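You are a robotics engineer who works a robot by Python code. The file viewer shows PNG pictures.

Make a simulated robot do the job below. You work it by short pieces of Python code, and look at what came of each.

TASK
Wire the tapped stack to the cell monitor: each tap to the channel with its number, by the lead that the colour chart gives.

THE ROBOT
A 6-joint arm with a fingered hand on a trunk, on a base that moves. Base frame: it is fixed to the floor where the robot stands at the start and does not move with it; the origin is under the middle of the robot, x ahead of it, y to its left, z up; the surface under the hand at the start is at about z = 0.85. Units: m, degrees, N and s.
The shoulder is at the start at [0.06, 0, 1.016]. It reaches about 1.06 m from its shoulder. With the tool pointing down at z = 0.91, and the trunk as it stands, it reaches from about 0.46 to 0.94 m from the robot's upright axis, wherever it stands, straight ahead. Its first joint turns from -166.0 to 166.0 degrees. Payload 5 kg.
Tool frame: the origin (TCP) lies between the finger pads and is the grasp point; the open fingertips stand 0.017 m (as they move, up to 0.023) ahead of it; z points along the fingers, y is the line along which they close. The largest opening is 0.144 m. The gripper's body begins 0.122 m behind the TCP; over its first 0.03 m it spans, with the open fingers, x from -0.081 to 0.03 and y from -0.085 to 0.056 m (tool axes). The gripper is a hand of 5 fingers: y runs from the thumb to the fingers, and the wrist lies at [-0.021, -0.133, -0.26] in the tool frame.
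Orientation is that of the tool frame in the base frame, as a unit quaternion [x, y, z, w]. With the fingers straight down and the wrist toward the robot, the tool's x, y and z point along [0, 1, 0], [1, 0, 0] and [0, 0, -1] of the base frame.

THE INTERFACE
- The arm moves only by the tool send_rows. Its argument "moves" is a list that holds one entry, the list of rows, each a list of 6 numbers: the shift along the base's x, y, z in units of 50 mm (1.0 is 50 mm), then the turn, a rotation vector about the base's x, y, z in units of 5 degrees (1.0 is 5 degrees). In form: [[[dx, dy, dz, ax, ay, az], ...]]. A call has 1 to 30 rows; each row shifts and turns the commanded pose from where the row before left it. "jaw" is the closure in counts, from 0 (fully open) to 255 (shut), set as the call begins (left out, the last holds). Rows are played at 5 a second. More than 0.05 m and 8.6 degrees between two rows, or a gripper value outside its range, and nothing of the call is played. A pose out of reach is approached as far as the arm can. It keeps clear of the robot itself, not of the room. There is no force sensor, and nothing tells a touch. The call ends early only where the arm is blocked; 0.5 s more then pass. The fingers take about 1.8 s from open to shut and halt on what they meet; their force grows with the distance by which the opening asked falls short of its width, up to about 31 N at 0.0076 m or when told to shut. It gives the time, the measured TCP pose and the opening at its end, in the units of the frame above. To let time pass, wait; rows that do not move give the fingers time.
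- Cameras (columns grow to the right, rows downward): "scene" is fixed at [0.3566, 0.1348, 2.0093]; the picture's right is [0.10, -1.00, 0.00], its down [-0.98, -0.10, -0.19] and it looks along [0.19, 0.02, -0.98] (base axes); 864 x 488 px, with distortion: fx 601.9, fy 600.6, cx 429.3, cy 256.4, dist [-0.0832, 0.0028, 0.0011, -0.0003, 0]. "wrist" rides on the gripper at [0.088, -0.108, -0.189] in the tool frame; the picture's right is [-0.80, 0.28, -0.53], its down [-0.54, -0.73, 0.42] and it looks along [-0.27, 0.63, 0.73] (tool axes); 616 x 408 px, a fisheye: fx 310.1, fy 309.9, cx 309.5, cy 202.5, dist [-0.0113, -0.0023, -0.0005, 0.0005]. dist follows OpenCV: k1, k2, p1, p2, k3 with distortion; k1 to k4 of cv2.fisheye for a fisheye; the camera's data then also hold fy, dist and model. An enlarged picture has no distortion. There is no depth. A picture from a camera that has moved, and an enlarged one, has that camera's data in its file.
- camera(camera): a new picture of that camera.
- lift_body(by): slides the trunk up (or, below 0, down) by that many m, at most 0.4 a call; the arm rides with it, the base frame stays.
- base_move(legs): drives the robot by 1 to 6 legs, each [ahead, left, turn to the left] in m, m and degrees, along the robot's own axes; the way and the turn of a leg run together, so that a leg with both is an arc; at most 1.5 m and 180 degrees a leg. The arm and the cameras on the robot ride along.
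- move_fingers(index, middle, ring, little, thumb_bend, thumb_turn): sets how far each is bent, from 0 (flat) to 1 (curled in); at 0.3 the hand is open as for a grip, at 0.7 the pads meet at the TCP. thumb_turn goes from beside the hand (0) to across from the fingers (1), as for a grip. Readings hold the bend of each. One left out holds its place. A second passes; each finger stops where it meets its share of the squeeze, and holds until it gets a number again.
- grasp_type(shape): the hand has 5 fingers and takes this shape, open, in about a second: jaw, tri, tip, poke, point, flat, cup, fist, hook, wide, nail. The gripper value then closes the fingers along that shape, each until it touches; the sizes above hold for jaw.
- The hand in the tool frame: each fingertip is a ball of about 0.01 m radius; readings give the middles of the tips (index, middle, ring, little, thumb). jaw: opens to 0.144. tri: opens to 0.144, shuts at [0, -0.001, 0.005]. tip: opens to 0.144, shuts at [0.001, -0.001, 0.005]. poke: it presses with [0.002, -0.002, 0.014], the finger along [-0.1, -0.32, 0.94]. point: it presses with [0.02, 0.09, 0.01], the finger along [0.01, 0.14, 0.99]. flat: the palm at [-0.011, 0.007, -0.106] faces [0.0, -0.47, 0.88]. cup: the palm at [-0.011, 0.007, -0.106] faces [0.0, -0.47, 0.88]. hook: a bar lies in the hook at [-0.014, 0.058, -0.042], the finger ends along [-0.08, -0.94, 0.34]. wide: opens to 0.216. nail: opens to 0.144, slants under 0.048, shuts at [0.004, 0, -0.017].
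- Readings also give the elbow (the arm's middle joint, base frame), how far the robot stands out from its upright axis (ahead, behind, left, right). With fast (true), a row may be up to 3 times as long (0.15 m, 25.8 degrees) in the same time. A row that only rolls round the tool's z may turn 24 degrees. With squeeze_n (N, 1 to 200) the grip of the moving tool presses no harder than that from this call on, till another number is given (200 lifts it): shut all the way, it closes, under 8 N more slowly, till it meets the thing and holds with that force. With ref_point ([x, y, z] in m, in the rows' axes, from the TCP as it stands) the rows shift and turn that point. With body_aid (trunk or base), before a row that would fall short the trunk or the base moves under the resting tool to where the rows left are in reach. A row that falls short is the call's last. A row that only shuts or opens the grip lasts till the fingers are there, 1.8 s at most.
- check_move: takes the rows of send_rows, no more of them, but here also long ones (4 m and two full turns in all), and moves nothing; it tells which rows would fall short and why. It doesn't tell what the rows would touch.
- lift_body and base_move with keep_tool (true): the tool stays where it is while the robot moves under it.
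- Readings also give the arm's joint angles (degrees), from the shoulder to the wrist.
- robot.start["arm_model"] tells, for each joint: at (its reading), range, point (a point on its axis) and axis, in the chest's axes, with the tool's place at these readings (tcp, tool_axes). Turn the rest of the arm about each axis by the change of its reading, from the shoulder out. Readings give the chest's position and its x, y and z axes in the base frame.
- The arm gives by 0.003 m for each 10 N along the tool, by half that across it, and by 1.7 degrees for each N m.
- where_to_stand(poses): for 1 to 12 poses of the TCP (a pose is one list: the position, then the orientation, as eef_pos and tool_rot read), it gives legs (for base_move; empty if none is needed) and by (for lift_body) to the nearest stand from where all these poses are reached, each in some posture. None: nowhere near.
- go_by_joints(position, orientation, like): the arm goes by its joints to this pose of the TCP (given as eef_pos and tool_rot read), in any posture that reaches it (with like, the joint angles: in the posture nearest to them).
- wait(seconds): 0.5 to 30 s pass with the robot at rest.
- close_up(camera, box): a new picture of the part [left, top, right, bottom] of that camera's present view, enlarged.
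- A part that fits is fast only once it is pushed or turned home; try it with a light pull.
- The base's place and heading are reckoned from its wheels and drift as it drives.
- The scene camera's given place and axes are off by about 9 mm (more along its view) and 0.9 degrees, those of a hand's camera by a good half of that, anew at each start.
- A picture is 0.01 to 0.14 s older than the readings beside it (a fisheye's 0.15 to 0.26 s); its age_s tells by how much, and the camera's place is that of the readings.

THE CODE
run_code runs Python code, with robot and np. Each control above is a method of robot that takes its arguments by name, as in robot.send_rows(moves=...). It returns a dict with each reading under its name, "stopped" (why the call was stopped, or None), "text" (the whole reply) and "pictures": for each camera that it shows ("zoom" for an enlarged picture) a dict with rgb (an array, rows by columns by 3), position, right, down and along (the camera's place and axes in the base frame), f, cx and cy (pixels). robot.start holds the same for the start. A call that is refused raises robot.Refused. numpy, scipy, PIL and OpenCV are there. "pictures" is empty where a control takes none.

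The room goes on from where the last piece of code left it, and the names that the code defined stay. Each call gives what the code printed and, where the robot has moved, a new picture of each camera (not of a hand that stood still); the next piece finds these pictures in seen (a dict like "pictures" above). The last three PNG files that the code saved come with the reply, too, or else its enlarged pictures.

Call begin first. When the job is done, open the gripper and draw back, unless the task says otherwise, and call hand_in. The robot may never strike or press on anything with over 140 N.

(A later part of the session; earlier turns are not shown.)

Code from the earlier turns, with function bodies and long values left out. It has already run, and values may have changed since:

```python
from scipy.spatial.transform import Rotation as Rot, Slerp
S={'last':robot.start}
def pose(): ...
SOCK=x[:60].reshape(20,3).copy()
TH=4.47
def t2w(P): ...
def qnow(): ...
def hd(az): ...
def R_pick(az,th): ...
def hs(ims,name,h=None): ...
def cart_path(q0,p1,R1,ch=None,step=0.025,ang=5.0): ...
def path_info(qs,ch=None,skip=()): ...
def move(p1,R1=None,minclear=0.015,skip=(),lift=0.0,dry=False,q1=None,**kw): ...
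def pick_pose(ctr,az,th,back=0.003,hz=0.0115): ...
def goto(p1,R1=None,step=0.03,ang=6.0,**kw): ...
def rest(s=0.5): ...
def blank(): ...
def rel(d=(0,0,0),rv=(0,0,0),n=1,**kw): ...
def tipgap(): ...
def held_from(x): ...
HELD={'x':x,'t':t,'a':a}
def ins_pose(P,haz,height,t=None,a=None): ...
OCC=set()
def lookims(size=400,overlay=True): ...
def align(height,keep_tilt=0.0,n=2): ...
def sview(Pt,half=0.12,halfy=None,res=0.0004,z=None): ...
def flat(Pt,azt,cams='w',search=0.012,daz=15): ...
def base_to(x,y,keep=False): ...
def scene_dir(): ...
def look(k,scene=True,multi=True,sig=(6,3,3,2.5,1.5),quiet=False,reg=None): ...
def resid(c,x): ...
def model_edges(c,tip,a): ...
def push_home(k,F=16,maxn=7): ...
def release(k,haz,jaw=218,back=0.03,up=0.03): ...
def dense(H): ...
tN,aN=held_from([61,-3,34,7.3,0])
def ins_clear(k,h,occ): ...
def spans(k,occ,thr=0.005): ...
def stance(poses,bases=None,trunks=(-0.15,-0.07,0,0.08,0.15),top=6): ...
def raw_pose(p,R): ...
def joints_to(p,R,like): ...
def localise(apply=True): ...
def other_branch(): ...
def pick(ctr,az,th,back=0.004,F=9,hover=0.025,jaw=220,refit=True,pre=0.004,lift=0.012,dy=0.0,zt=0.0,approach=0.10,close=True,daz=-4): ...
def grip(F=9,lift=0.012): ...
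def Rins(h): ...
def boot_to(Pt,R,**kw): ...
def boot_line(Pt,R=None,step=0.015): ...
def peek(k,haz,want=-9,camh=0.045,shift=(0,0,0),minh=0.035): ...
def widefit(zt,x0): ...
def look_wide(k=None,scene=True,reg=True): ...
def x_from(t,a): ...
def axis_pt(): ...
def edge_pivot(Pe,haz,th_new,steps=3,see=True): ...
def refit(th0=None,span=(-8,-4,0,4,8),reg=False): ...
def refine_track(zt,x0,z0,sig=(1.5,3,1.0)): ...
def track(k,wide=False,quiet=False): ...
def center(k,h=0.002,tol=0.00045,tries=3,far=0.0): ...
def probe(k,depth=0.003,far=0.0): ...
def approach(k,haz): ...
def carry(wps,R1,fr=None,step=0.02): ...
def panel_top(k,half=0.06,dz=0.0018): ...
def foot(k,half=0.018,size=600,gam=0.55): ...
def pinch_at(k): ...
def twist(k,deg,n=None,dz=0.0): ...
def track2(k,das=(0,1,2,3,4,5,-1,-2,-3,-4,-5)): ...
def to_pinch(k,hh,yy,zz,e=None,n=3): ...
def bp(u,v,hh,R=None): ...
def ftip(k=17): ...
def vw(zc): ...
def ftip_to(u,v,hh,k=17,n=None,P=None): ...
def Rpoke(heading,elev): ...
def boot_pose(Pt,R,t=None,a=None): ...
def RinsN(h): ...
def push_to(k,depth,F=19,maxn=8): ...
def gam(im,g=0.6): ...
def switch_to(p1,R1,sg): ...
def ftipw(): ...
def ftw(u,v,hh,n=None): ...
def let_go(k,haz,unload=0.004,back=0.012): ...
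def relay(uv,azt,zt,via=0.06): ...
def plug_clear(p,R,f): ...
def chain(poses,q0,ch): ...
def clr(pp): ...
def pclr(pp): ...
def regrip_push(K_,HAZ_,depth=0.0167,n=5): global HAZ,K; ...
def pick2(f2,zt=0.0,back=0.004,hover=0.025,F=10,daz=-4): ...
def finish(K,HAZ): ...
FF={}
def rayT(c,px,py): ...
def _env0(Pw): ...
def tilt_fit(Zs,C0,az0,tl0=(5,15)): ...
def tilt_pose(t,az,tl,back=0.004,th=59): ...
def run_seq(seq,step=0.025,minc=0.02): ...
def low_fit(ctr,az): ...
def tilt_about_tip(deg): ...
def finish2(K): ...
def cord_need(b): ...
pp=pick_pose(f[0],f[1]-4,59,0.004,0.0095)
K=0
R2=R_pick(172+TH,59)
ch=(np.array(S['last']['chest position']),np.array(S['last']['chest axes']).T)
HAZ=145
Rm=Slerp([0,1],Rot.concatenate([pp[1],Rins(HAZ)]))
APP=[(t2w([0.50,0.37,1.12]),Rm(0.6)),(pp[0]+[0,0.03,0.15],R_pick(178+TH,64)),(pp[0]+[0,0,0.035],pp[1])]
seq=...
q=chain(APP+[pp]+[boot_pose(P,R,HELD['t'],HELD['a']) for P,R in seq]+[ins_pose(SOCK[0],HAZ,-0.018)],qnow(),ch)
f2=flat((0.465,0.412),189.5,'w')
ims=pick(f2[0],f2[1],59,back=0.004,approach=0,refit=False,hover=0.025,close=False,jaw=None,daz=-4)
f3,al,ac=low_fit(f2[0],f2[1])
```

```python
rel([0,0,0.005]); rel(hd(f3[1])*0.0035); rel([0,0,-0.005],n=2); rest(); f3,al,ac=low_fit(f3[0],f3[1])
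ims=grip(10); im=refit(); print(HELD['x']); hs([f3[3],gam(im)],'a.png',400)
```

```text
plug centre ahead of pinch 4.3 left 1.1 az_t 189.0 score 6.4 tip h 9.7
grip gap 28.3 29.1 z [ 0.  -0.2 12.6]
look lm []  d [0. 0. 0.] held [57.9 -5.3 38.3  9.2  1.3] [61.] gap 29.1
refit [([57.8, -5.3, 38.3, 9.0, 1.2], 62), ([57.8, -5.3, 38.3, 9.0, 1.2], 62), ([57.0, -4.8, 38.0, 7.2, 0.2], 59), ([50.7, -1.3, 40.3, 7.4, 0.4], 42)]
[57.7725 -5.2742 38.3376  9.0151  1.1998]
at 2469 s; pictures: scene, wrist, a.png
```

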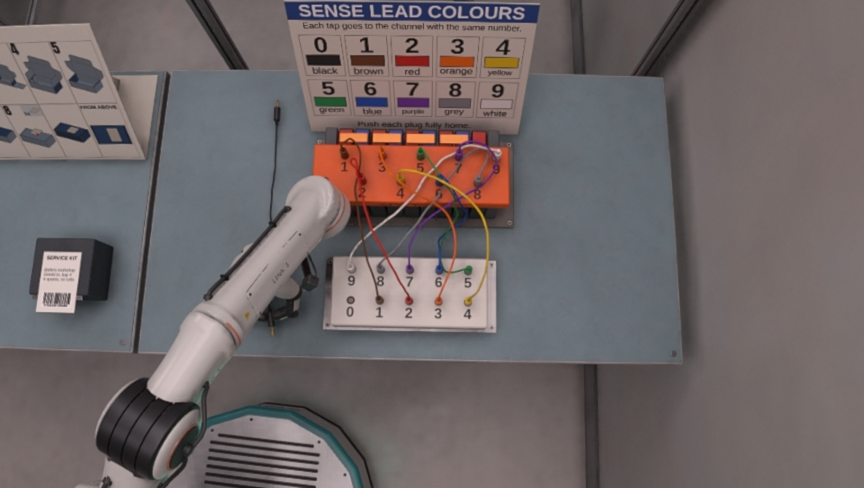

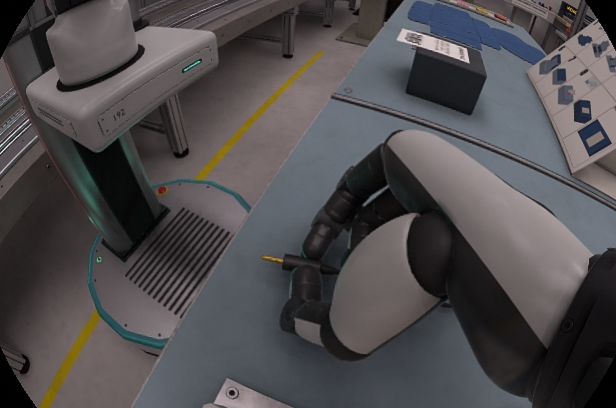

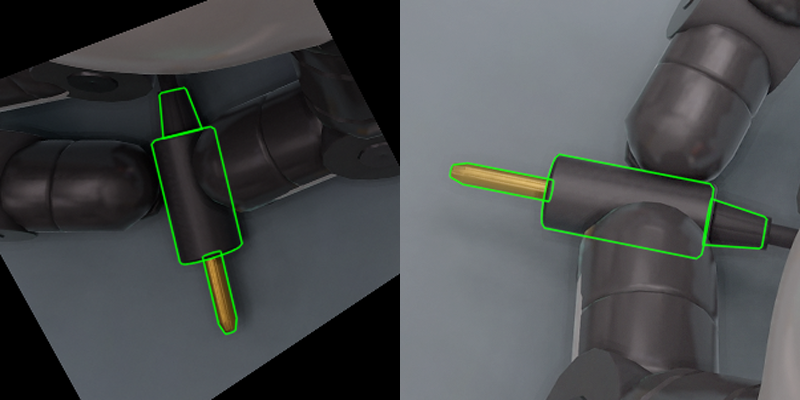

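```python
run_seq(seq[:2],step=0.012,minc=0.003)
hs([sview((0.70,0.44),half=0.13,halfy=0.22,res=0.0008),gam(refit())],'a.png',500)
```

```text
refit [([57.7, -3.5, 38.2, 8.0, 0.5], 57), ([57.7, -3.5, 38.2, 8.0, 0.5], 57), ([57.7, -3.5, 38.2, 8.0, 0.5], 57), ([50.4, 0.2, 40.2, 6.5, -0.3], 39)]
at 2473 s; pictures: scene, wrist, a.png
```

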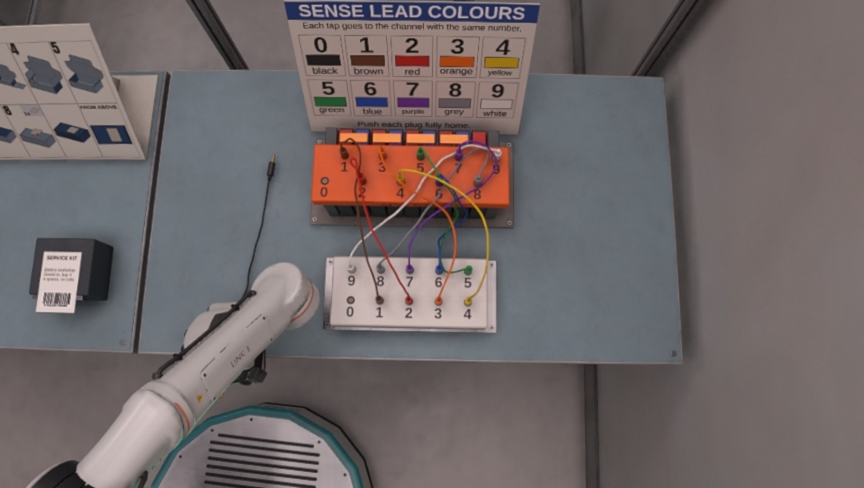

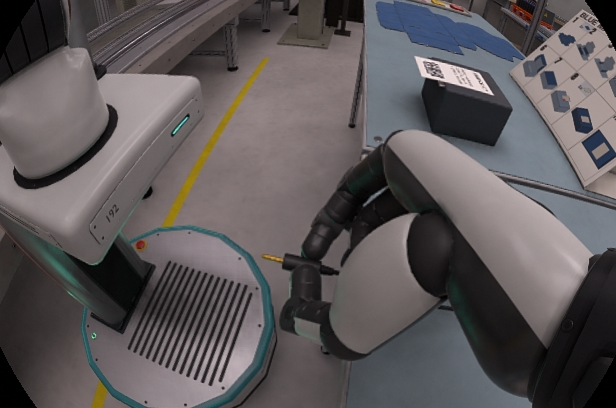

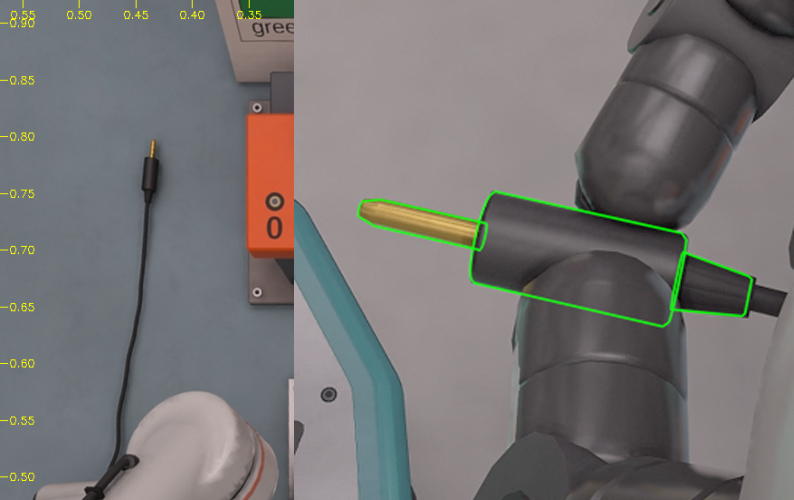

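```python
Rm=Slerp([0,1],Rot.concatenate([pp[1],Rins(HAZ)]))
seq2=[((0.44,0.45,0.98),R2),((0.50,0.37,1.03),Rm(0.5)),((0.497,0.26,1.005),Rins(HAZ))]
run_seq(seq2,step=0.025,minc=0.003)
im=refit(); print(tipgap(),qnow()); hs([gam(im),sview((0.62,0.33),half=0.2,halfy=0.22,res=0.0008)],'a.png',500)
```

```text
refit [([61.2, -2.2, 37.6, 7.2, -0.3], 42), ([61.4, -1.9, 37.6, 7.3, -0.1], 41), ([53.1, 1.7, 40.3, 7.4, -0.0], 34), ([57.2, -4.0, 38.7, 7.0, 1.8], 23)]
26.3 [ 47.4   8.2   0.  131.1 -63.7 -58.9  -6.5]
at 2480 s; pictures: scene, wrist, a.png
```

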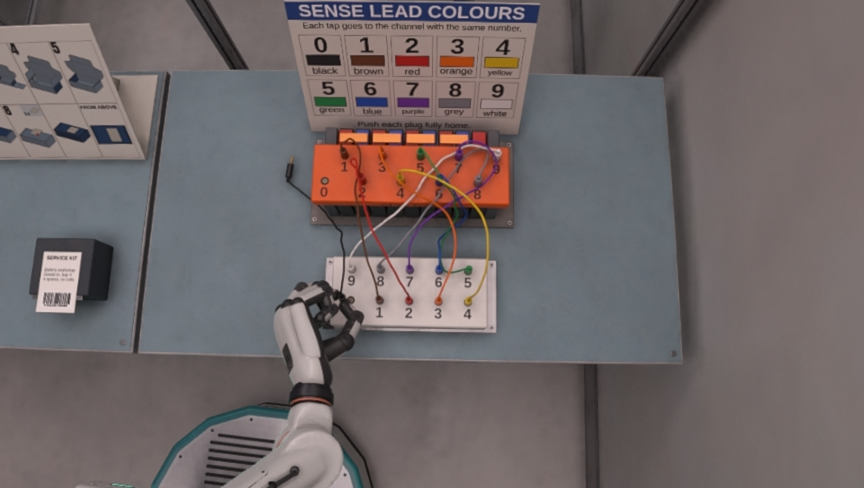

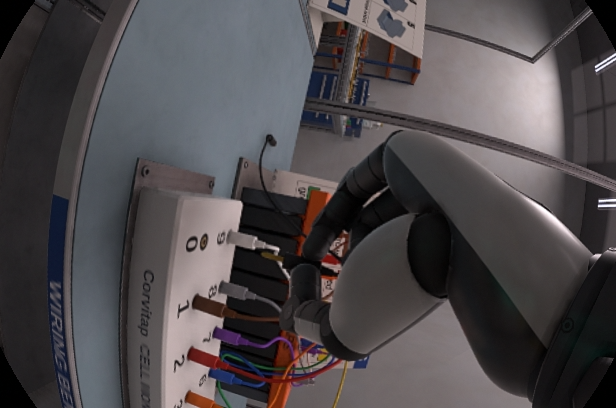

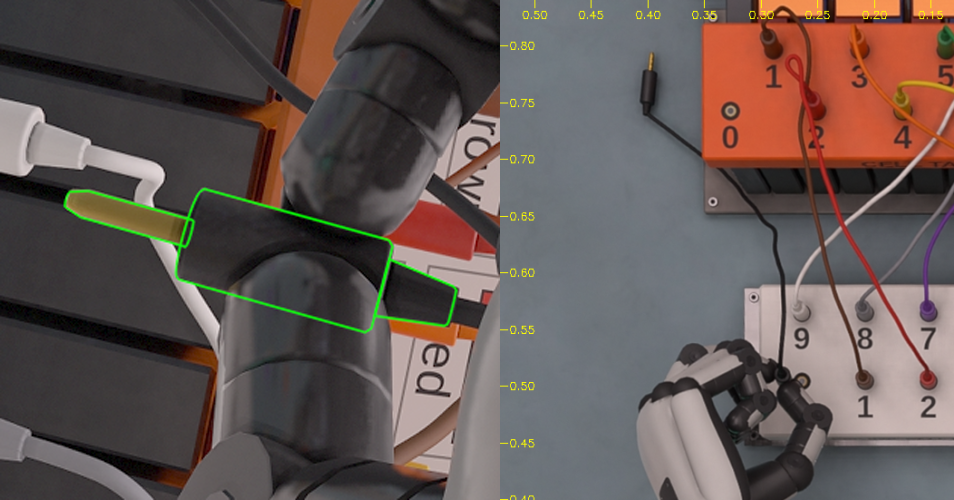

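```python
ims=peek(K,HAZ,want=-20,camh=0.03); hs([gam(i) for i in ims]+[gam(lookims(360,False)[1])],'a.png',400); print(HELD['x'],qnow())
```

```text
peek ang -21 up 0.023 [-19.6  -9.1]
look lm [6] [0.18 0.07 0.03] d [-0.1 -0.  -0. ] held [64.8 -3.4 37.2  6.4 -0.9] [46. 40.] gap 26.3
[([64.8, -3.4, 37.2, 6.4, -0.9], 126), ([64.8, -3.4, 37.2, 6.4, -0.9], 126), ([64.8, -3.4, 37.2, 6.4, -0.9], 126), ([64.8, -3.4, 37.2, 6.4, -0.9], 126)]
[64.7954 -3.3685 37.1768  6.412  -0.8693] [ 47.4  16.9   0.  138.9 -30.4 -83.3 -39.7]
at 2482 s; pictures: scene, wrist, a.png
```

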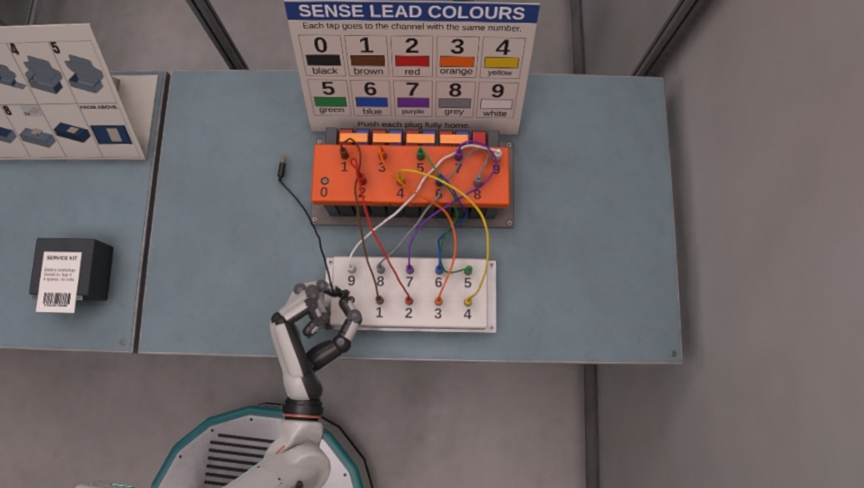

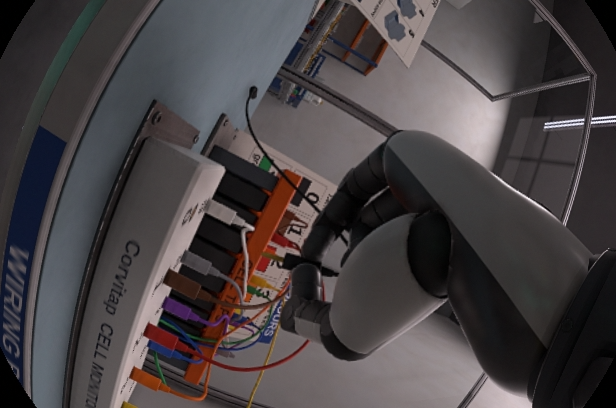

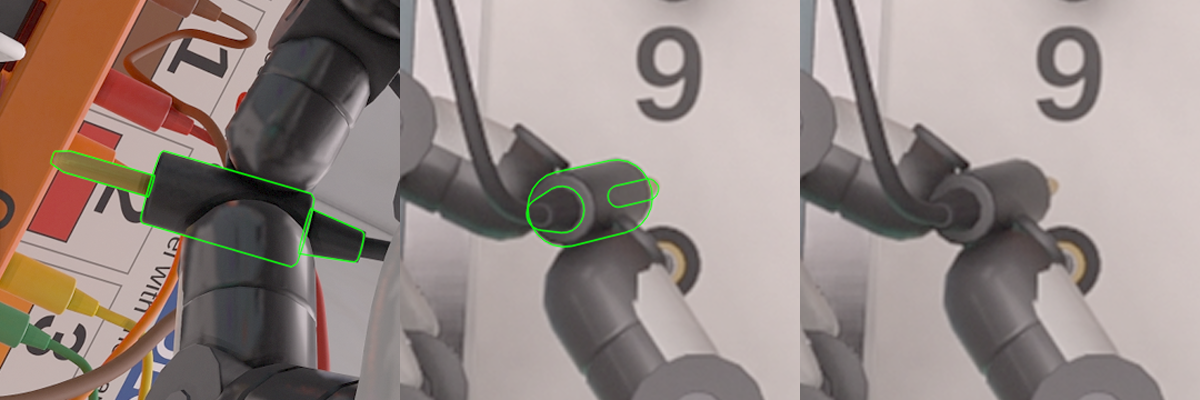

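```python
def approach2(k,haz,tilt):
    p1,R1=ins_pose(SOCK[k],haz,0.012); c=p1+R1.apply(HELD['t']); Q=Rot.from_rotvec(R1.apply([0,1,0])*tilt,degrees=True)
    move(c+Q.apply(p1-c),Q*R1,minclear=0.003); rest(); track(k)
    align(0.003,keep_tilt=max(0.5,tilt)); track(k)
approach2(K,HAZ,2.5); print(center(K,tries=4)); hs([gam(lookims(360)[0]),foot(K,half=0.04)],'a.png',360)
```

```text
track lm [7] 0.18 held [65.5 -3.1 37.3  6.4 -0.7] [42.] gap 26.3 | far,left,z [ 0.  -1.3 12.9] tilt [-2.5  2. ]
track lm [5] 0.22 held [65.1 -3.2 37.4  6.4 -0.5] [45.] gap 26.3 | far,left,z [ 0.1 -0.1  2.9] tilt [-1.7  1.2]
True
at 2485 s; pictures: scene, wrist, a.png
```

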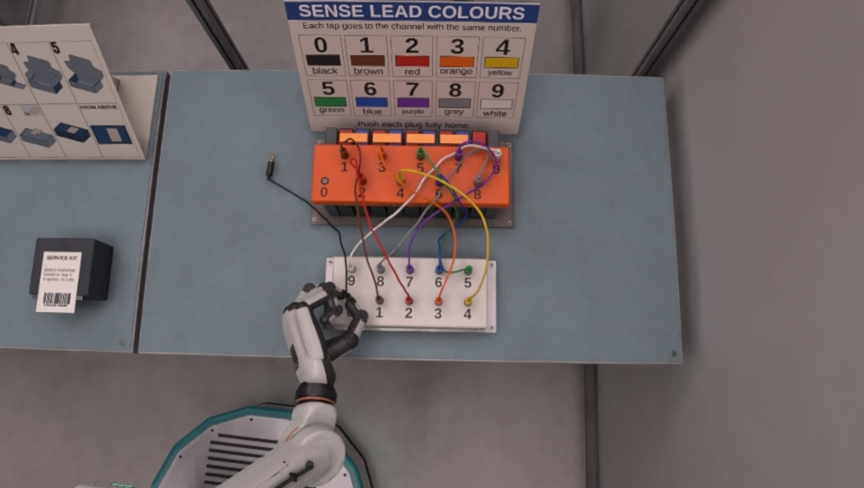

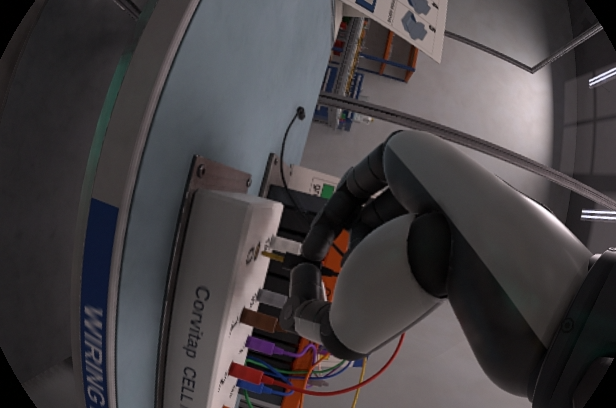

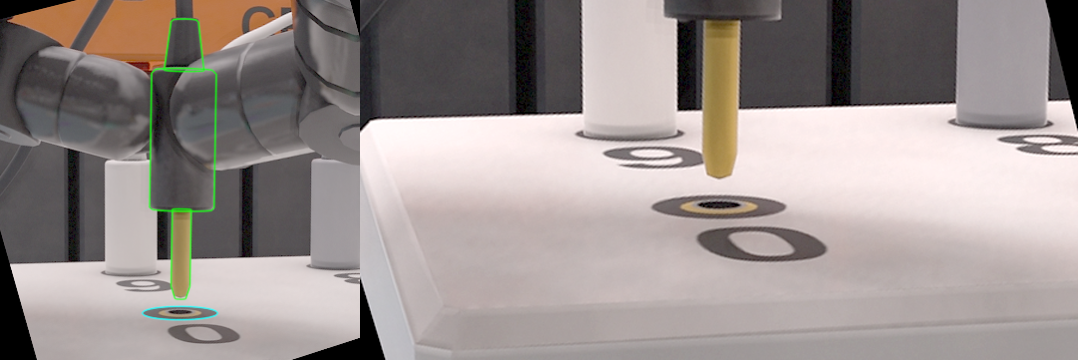

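```python
ok,ims=finish2(K); print(ok); hs(ims,'a.png',330)
```

```text
track lm [4] 0.23 held [64.3 -3.6 37.4  6.4 -0.6] [46.] gap 26.3 | far,left,z [ 0.8  0.2 -3.6] tilt [-1.4  0.5]
probe True
track lm [4] 0.23 held [63.  -4.2 37.3  6.4 -0.6] [43.] gap 26.3 | far,left,z [ 0.2 -0.  -4.9] tilt [-0.6 -0.9]
track lm [4] 0.23 held [63.4 -4.  37.9  6.4 -0.2] [41.] gap 25.5 | far,left,z [ 1.1 -0.1 -9.6] tilt [-0.8 -0.5]
track lm [4] 0.22 held [62.8 -4.3 37.9  6.4 -0.3] [42.] gap 27.1 | far,left,z [  0.8  -0.1 -11.4] tilt [-0.5 -1.1]
track lm [3] 0.5 held [62.7 -4.3 37.1  6.4 -0.3] [37.] gap 24.7 | far,left,z [  0.4  -0.  -13.1] tilt [-0.5 -1. ]
track lm [2] 0.51 held [62.8 -4.3 36.5  6.4 -0.3] [33.] gap 25.4 | far,left,z [  0.7  -0.4 -14.4] tilt [-0.4 -1.1]
track lm [] 1.2 held [63.1 -4.1 36.8  6.4 -0.2] [21.] gap 24.7 | far,left,z [  0.2  -0.2 -18.6] tilt [-0.6 -0.8]
track lm [] 1.2 held [64.8 -3.4 36.2  6.4 -0.6] [20.] gap 27.6 | far,left,z [ -0.3   0.5 -19.6] tilt [-1.6  0.6]
True
at 2497 s; pictures: scene, wrist, a.png
```

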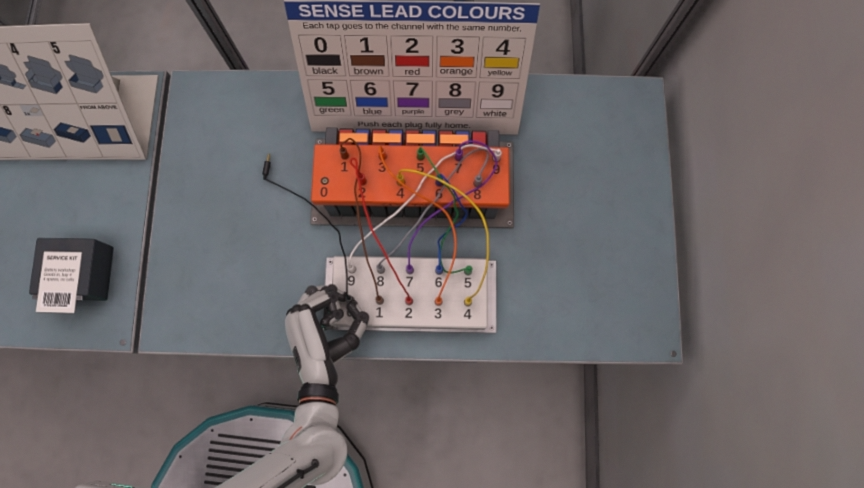

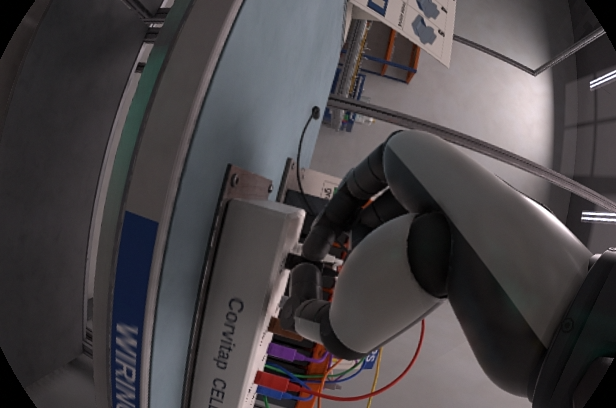

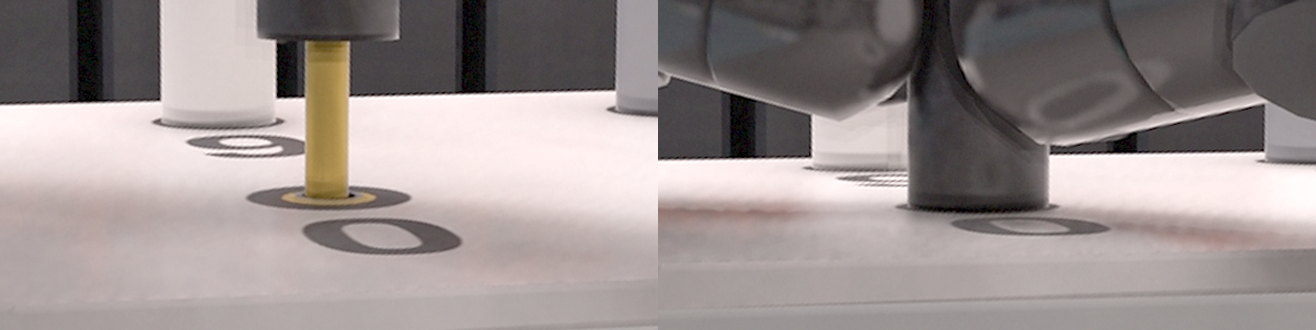

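```python
rel([0,0,-0.002],n=2); rest(); track(K,True)
ims=let_go(K,HAZ,unload=0.005,back=0.014); hs([ims[0],gam(ims[1])],'a.png',300); print(OCC)
```

```text
track lm [] 1.2 held [64.7 -3.4 35.3  6.4 -0.5] [20.] gap 27.6 | far,left,z [  0.    0.5 -19.1] tilt [-1.6  0.6]
seat view 0 [4, 4] [-0.6 -0.4  0.7]
{0, 1, 2, 3, 4, 5, 6, 7, 8, 9, 11, 12, 13, 14, 15, 16, 17, 18, 19}
at 2503 s; pictures: scene, wrist, a.png
```

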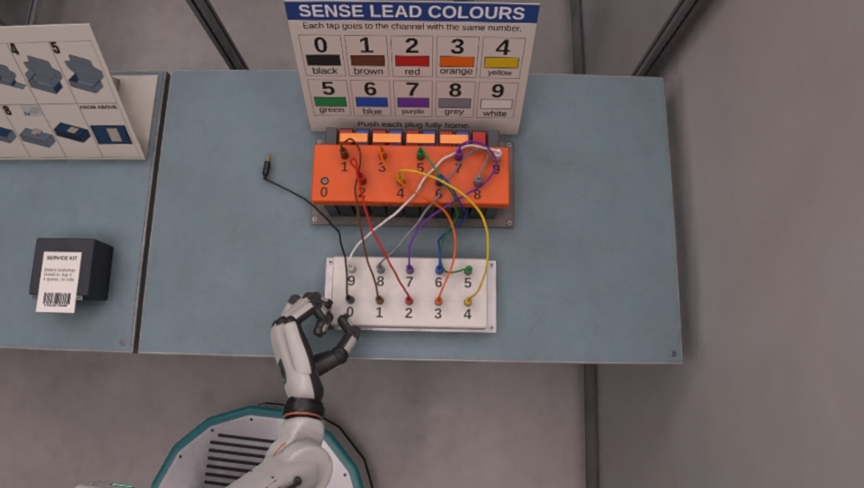

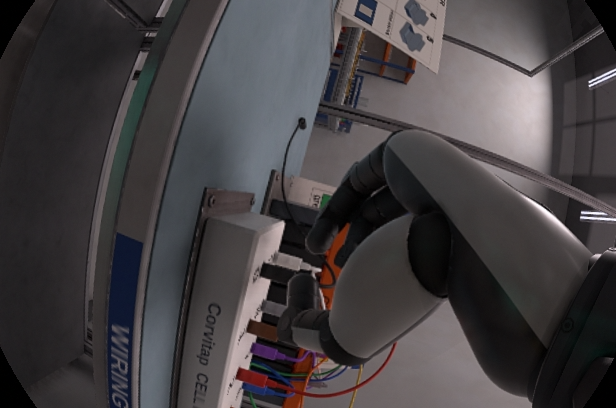

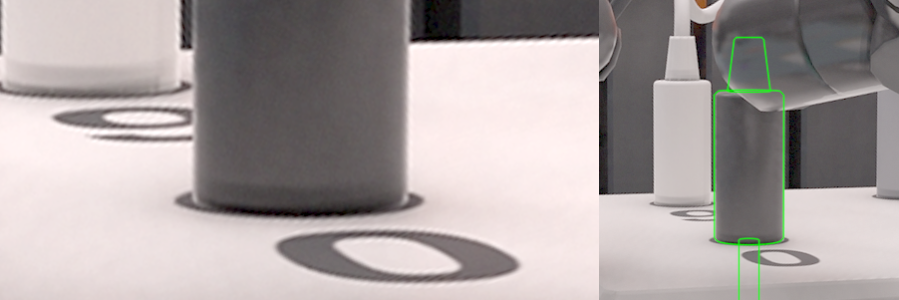

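```python
rel([-0.01,0.005,0.09],n=3); rest()
move(t2w([0.54,0.25,1.22]),pose()[1]); rest()
f=flat((0.768,0.447),-5,'s'); FF['kf']=f; pp=pick_pose(f[0],f[1]-4,59,0.004,0.0095); print(clr(pp),pclr(pp))
K=10; print([(h,round(float(ins_clear(K,h,OCC)),3)) for h in (75,90,105,120,135)])
for h in (95,110):
    o=stance([pp,ins_pose(SOCK[10],h,0.0,tN,aN)],bases=[(-0.093,0.58),(-0.09,0.45),(0,0.45),(-0.09,0.35)],top=0,trunks=(-0.1,0,0.06,0.14))
    for x in [x for x in o if x[3][0][4]>0][:5]: print(h,'   +',x)
    for x in [x for x in o if x[3][0][4]<0][:3]: print(h,'   -',x)
hs([f[3],sview((0.68,0.40),half=0.14,halfy=0.16,res=0.0007)],'a.png',450)
```

```text
flat s [0.7675 0.4464] az_t -5.5 score 8.2
{'stack': 0.0543, 'sign': 0.0955} (0.0955, 'sign')
[(75, 0.013), (90, 0.025), (105, 0.036), (120, 0.042), (135, 0.046)]
95    + (173, (-0.093, 0.58), 0.14, [[-7, 56, 80, -82, 54, 148], [3, 37, 100, -127, 49, 56]])
95    + (176, (-0.093, 0.58), 0.06, [[-7, 48, 82, -78, 58, 139], [3, 29, 99, -116, 45, 45]])
95    + (178, (-0.093, 0.58), 0, [[-7, 42, 82, -75, 61, 132], [3, 24, 97, -107, 44, 34]])
95    + (180, (-0.093, 0.58), -0.1, [[-7, 35, 78, -71, 68, 119], [3, 19, 90, -91, 44, 13]])
95    + (212, (-0.09, 0.45), 0.14, [[-18, 59, 73, -78, 65, 146], [-11, 37, 99, -117, 59, 48]])
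95    - (149, (-0.093, 0.58), 0.14, [[-7, 56, 80, 127, -54, -3], [3, 37, 100, 78, -49, -98]])
95    - (160, (-0.093, 0.58), 0.06, [[-7, 47, 82, 133, -58, -10], [3, 29, 99, 87, -45, -112]])
95    - (168, (-0.093, 0.58), 0, [[-7, 42, 82, 138, -61, -15], [3, 24, 97, 95, -44, -124]])
110    + (192, (-0.093, 0.58), 0.14, [[-7, 56, 80, -82, 54, 148], [8, 32, 108, -155, 39, 78]])
110    + (221, (-0.093, 0.58), 0.06, [[-7, 48, 82, -78, 58, 139], [8, 24, 107, -142, 31, 68]])
110    + (227, (-0.09, 0.35), 0.14, [[-26, 65, 61, -75, 75, 140], [-17, 34, 105, -126, 53, 56]])
110    + (228, (-0.09, 0.45), 0.14, [[-18, 59, 73, -78, 65, 146], [-6, 31, 109, -137, 47, 65]])
110    + (228, (0, 0.45), 0.14, [[-21, 49, 94, -82, 61, 160], [-8, 21, 126, -143, 53, 71]])
110    - (180, (-0.093, 0.58), 0.14, [[-7, 56, 80, 127, -54, -3], [8, 32, 108, 45, -39, -82]])
110    - (209, (0, 0.45), 0.14, [[-21, 49, 95, 131, -61, 13], [-8, 21, 126, 64, -53, -81]])
110    - (220, (-0.09, 0.45), 0.14, [[-18, 59, 73, 137, -65, 1], [-6, 31, 110, 67, -47, -90]])
at 2507 s; pictures: scene, wrist, a.png
```

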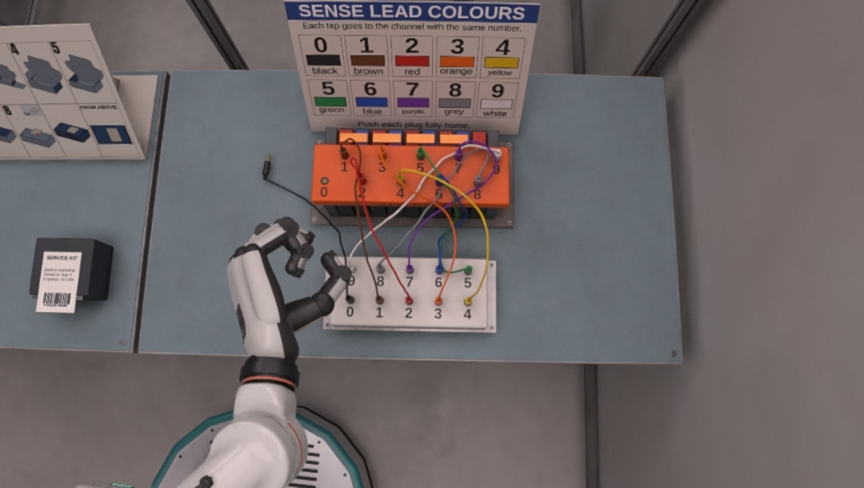

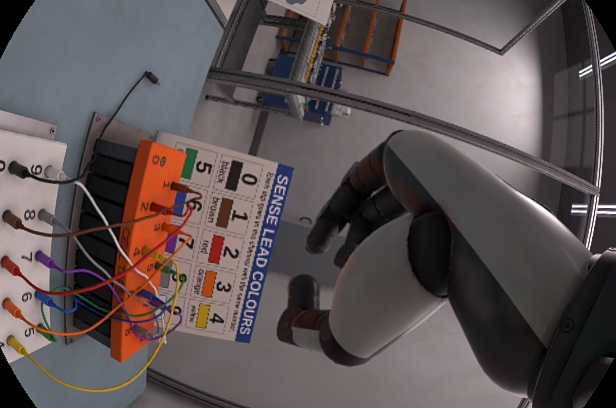

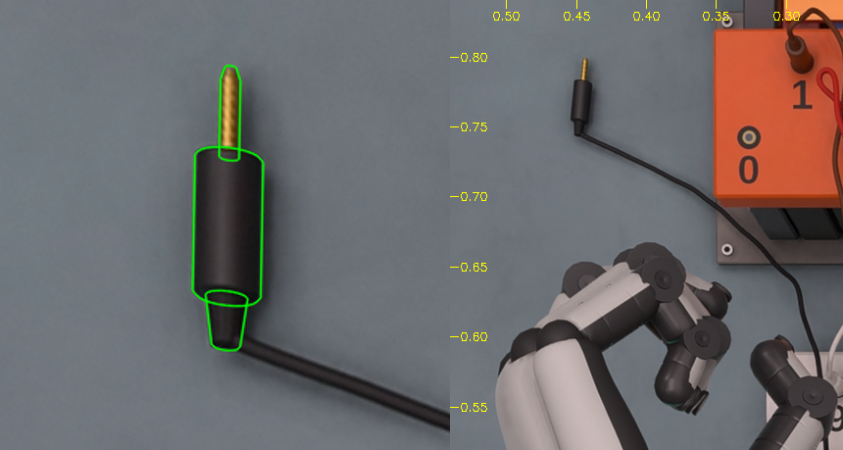

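```python
switch_to(np.array([0.56,0.52,1.26]),pp[1],1); rest()
HELD['x']=np.array([58,-4,35.5,7,0.]); HELD['t'],HELD['a']=held_from(HELD['x'])
K,HAZ=10,96
Rm=Slerp([0,1],Rot.concatenate([R_pick(25,59),Rins(HAZ)]))
seq=[((0.73,0.46,0.92),R_pick(5,59)),((0.70,0.46,1.02),R_pick(25,59)),((0.70,0.40,1.08),Rm(0.6)),((0.702,0.306,1.072),Rins(HAZ))]
APP=[(pp[0]+[-0.02,0.02,0.15],pp[1]),(pp[0]+[0,0,0.035],pp[1])]
q=chain(APP+[pp]+[boot_pose(P,R,HELD['t'],HELD['a']) for P,R in seq]+[ins_pose(SOCK[K],HAZ,-0.018)],qnow(),ch); assert q is not None
move(*APP[0]); move(*APP[1],minclear=0.008); rest(); f2=flat((0.7675,0.4464),-5.5,'w'); hs([f2[3]],'a.png',330)
```

```text
[ 43.4  -7.1   0.  113.7 -86.5 -54.6  29.1] [array([-10.8076,   2.0956,   0.    ,  86.6388, -72.7273,  92.5937,  93.5059])]
sweep (0.2499, 'plug12', 1)
joints [-10.8, 2.1, 0.0, 86.6, -72.9, 92.5, 93.5]
   {'n': 13, 'clear': (0.0973, 'stack', 2), 'margin': 49.6, 'q6': 68.5, 'end': [-9, 33, 82, -72, 68, 122]}
   {'n': 5, 'clear': (0.042, 'table', 12), 'margin': 37.6, 'q6': 59.8, 'end': [-7, 44, 81, -76, 60, 134]}
   {'n': 2, 'clear': (0.007, 'table', 12), 'margin': 33.4, 'q6': 57.9, 'end': [-7, 47, 81, -78, 58, 139]}
   {'n': 3, 'clear': (0.0288, 'table', 12), 'margin': 34.8, 'q6': 50.1, 'end': [-6, 36, 90, -76, 50, 133]}
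   {'n': 5, 'clear': (0.066, 'stack', 2), 'margin': 41.8, 'q6': 32.3, 'end': [0, 19, 101, -62, 32, 109]}
   {'n': 13, 'clear': (0.0976, 'stack', 12), 'margin': 47.0, 'q6': 34.3, 'end': [-3, 22, 92, -81, 48, 53]}
   {'n': 9, 'clear': (0.0743, 'plug11', 10), 'margin': 49.1, 'q6': 40.1, 'end': [4, 24, 98, -108, 40, 38]}
   {'n': 3, 'clear': (0.0286, 'stack', 2), 'margin': 46.7, 'q6': 40.4, 'end': [4, 29, 100, -117, 41, 49]}
flat w [0.7663 0.448 ] az_t -6.0 score 6.6
at 2518 s; pictures: scene, wrist, a.png
```

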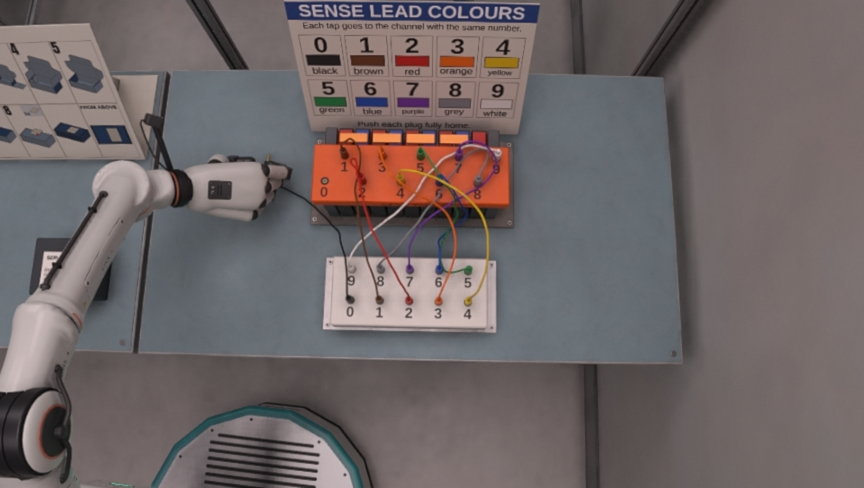

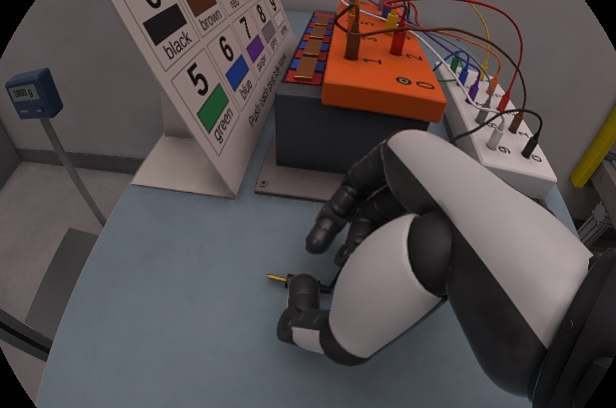

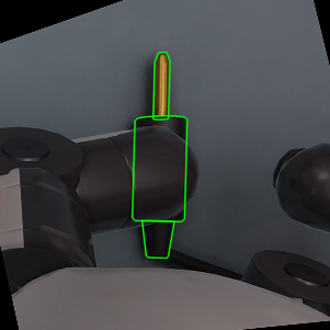

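```python
ims=pick(f2[0],f2[1],59,back=0.004,approach=0,refit=False,hover=0.025,close=False,jaw=None,daz=-4)
f3,al,ac=low_fit(f2[0],f2[1]); hs([f3[3]]+ims,'a.png',330)
```

```text
down [0.6 1.2 0.5]
plug centre ahead of pinch 3.0 left 0.4 az_t -6.0 score 7.2 tip h 10.5
at 2521 s; pictures: scene, wrist, a.png
```

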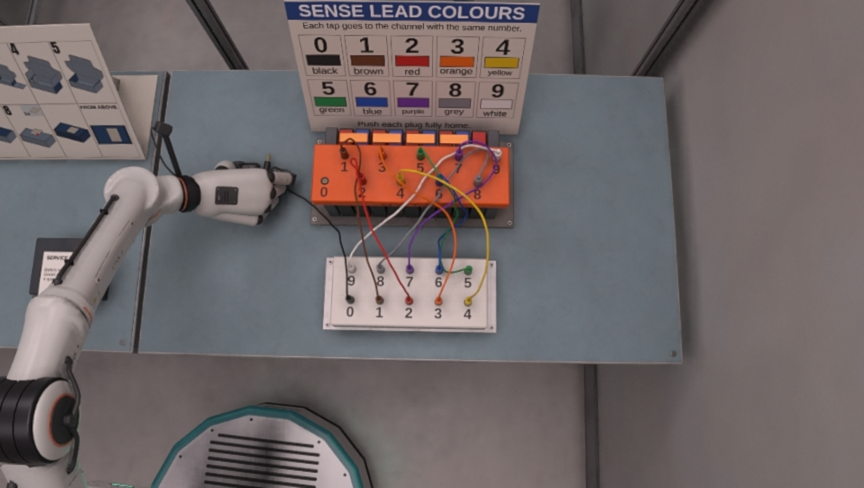

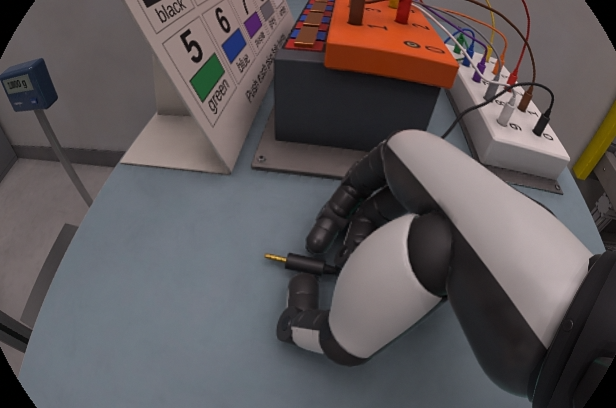

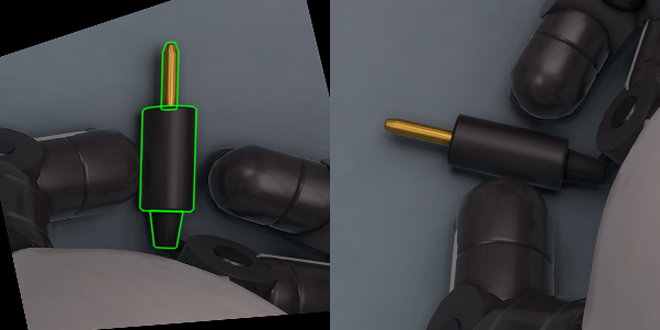

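```python
ims=grip(10); im=refit(); print(HELD['x']); hs([gam(im)],'a.png',400)
```

```text
grip gap 28.5 28.1 z [ 0.2 -1.2 12. ]
look lm []  d [0. 0. 0.] held [57.2 -6.1 35.6  9.  -1. ] [59.] gap 28.1
refit [([56.4, -5.6, 35.2, 7.1, -2.0], 59), ([56.4, -5.6, 35.2, 7.1, -2.0], 59), ([57.3, -6.1, 35.6, 8.9, -1.1], 59), ([49.7, -2.0, 37.5, 7.2, -1.9], 39)]
[56.4052 -5.6314 35.2094  7.0953 -2.0459]
at 2525 s; pictures: scene, wrist, a.png
```

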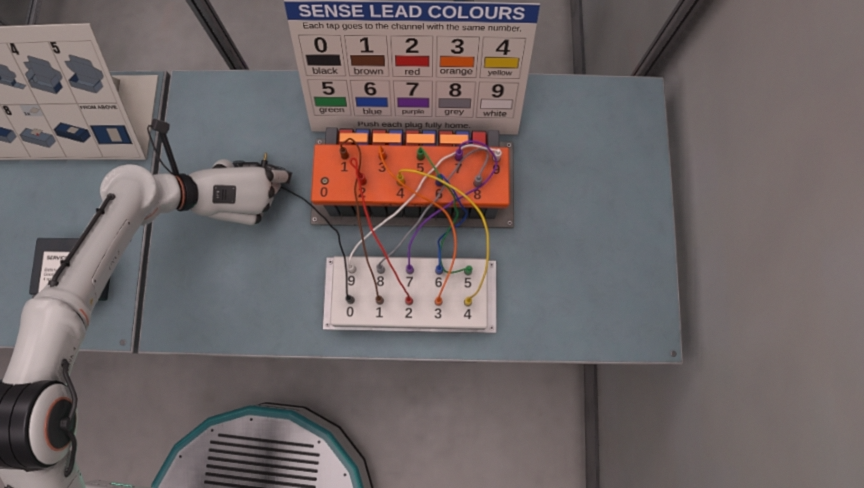

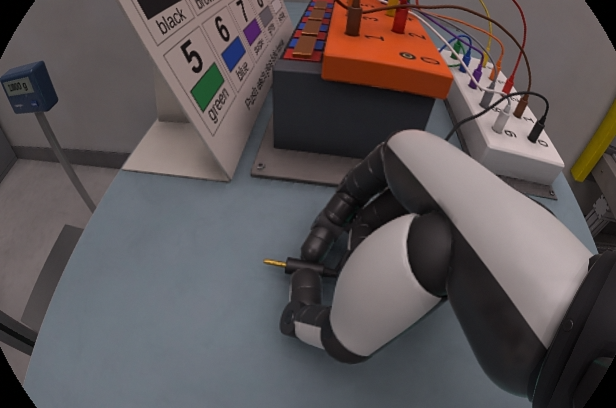

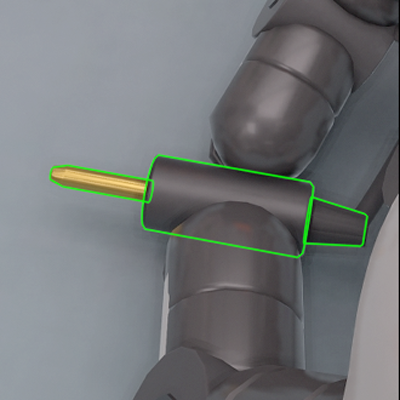

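```python
Rm=Slerp([0,1],Rot.concatenate([R_pick(20,59),Rins(HAZ)]))
seq=[((0.72,0.475,0.92),R_pick(2,59)),((0.69,0.48,1.02),R_pick(15,62)),((0.70,0.42,1.09),Rm(0.6)),((0.705,0.306,1.072),Rins(HAZ))]
q=chain([boot_pose(P,R,HELD['t'],HELD['a']) for P,R in seq],qnow(),ch); assert q is not None
run_seq(seq,step=0.025,minc=0.005)
im=refit(); print(tipgap()); z=robot.close_up(camera='scene',box=[270,120,380,310])['pictures']['zoom']['rgb']; hs([gam(im),gam(z)],'a.png',520)
```

```text
{'n': 3, 'clear': (0.0376, 'table', 12), 'margin': 35.8, 'q6': 54.2, 'end': [-8, 36, 91, -76, 54, 134]}
   {'n': 5, 'clear': (0.08, 'stack', 2), 'margin': 41.1, 'q6': 48.5, 'end': [-6, 21, 97, -66, 48, 112]}
   {'n': 14, 'clear': (0.117, 'stack', 12), 'margin': 50.5, 'q6': 49.5, 'end': [-5, 22, 92, -82, 52, 55]}
   {'n': 9, 'clear': (0.0742, 'plug11', 10), 'margin': 49.4, 'q6': 38.5, 'end': [4, 24, 98, -108, 39, 41]}
refit [([59.9, -2.3, 35.8, 8.4, -2.1], 50), ([59.9, -2.3, 35.8, 8.3, -2.1], 50), ([59.9, -2.3, 35.8, 8.3, -2.1], 50), ([56.8, -5.8, 36.6, 7.7, 0.5], 25)]
27.2
at 2533 s; pictures: scene, wrist, a.png
```

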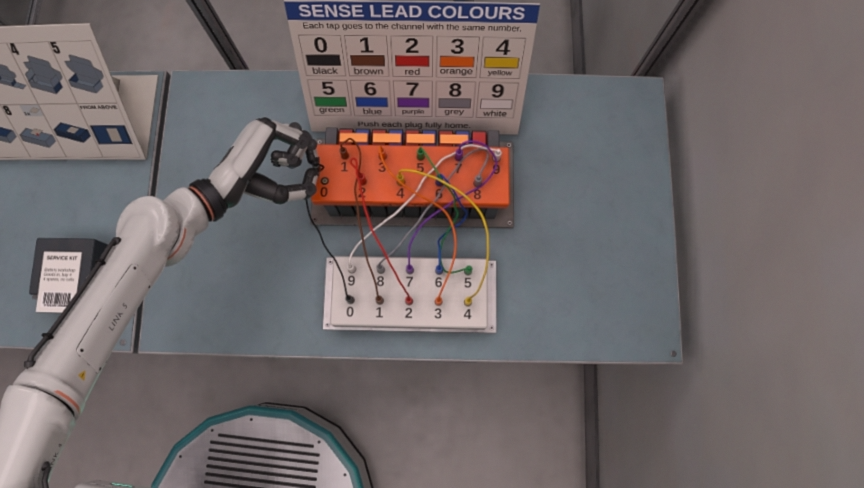

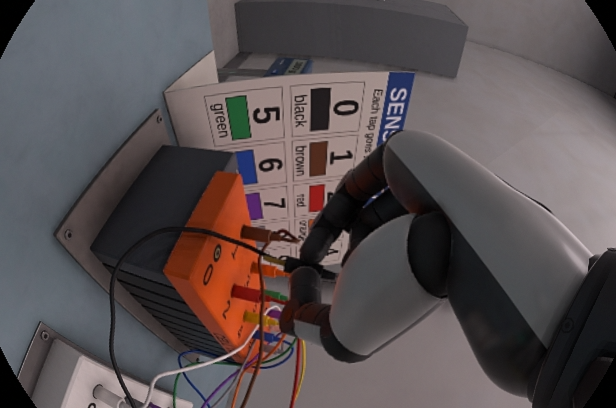

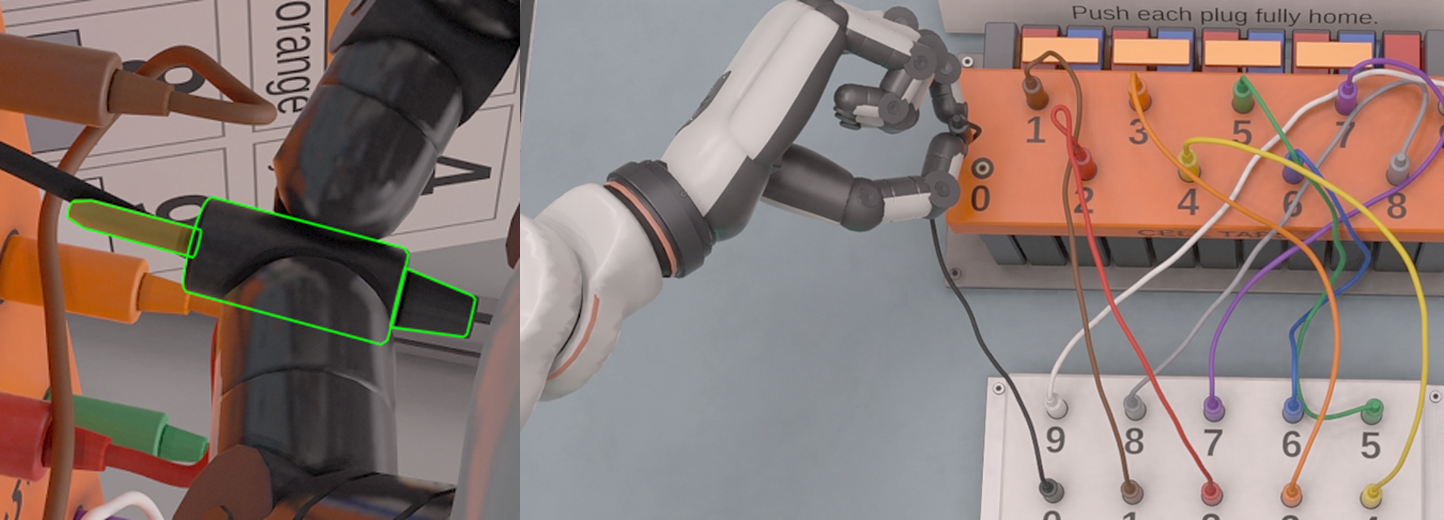

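```python
R=Rins(HAZ)
run_seq([((0.73,0.30,1.13),R),((0.755,0.265,1.17),R)],step=0.015,minc=0.02)
z=robot.close_up(camera='scene',box=[270,90,400,310])['pictures']['zoom']['rgb']; hs([gam(refit()),gam(z)],'a.png',520)
```

```text
refit [([60.2, -2.4, 35.8, 8.7, -2.1], 59), ([59.3, -1.8, 35.4, 6.4, -3.3], 56), ([62.7, -3.6, 35.0, 7.7, -2.6], 55), ([51.8, 1.7, 38.2, 7.3, -2.7], 39)]
at 2537 s; pictures: scene, wrist, a.png
```

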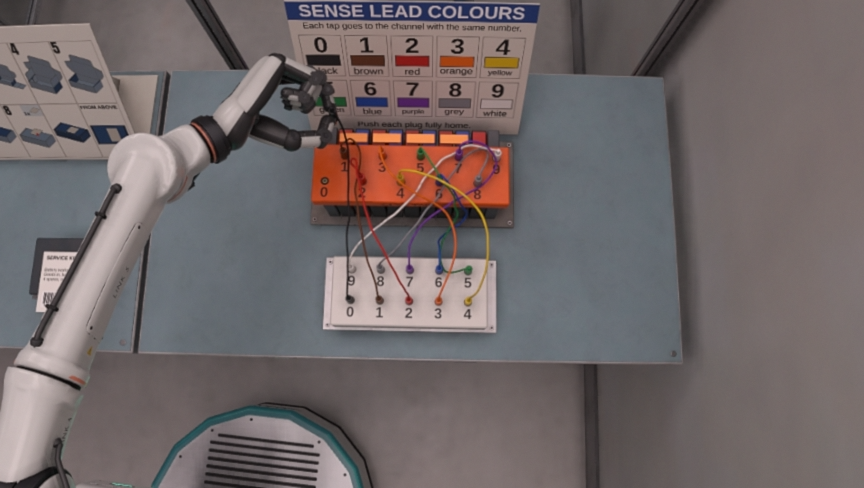

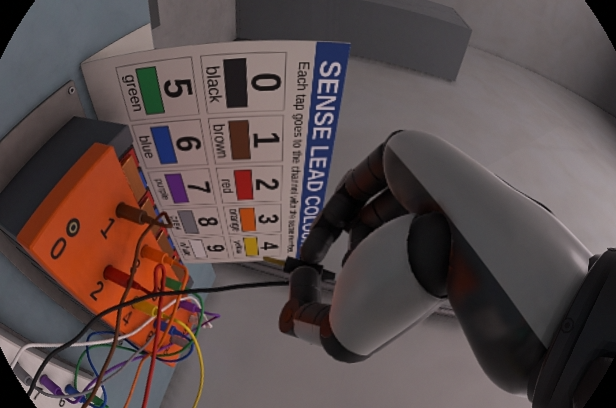

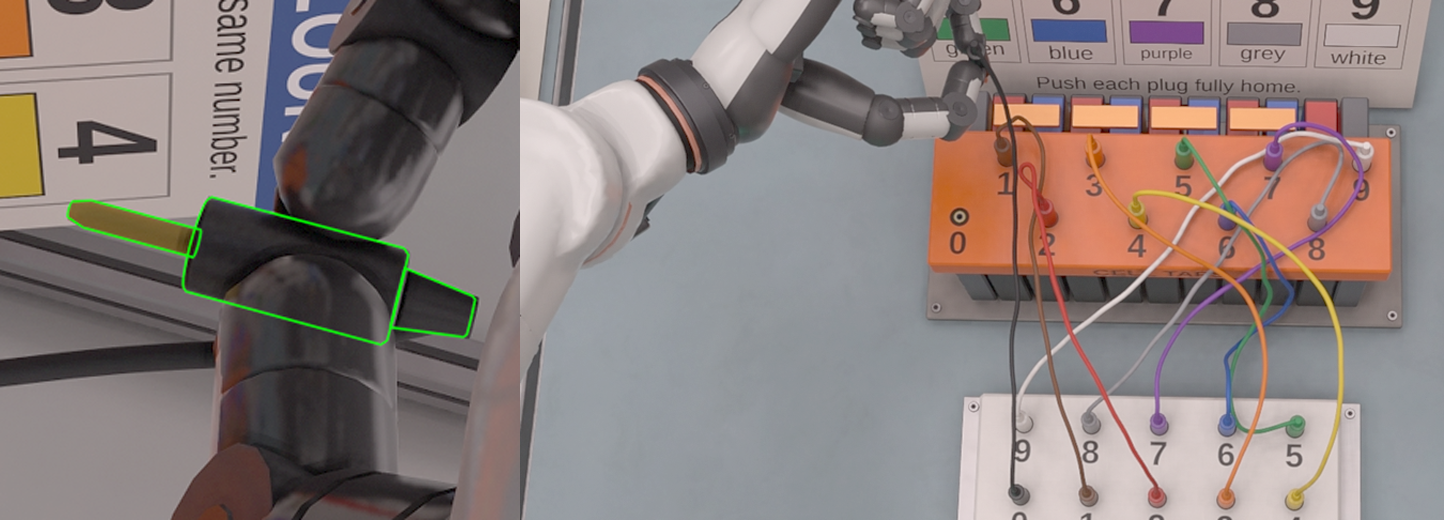

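```python
run_seq([((0.73,0.268,1.11),R),((0.71,0.28,1.075),R)],step=0.012,minc=0.012)
w1=gam(robot.camera(camera='wrist')['pictures']['wrist']['rgb'])
run_seq([((0.703,0.302,1.066),R)],step=0.01,minc=0.012)
z=robot.close_up(camera='scene',box=[280,130,380,260])['pictures']['zoom']['rgb']; hs([w1,gam(z)],'a.png',480)
```

```text
at 2541 s; pictures: scene, wrist, a.png
```

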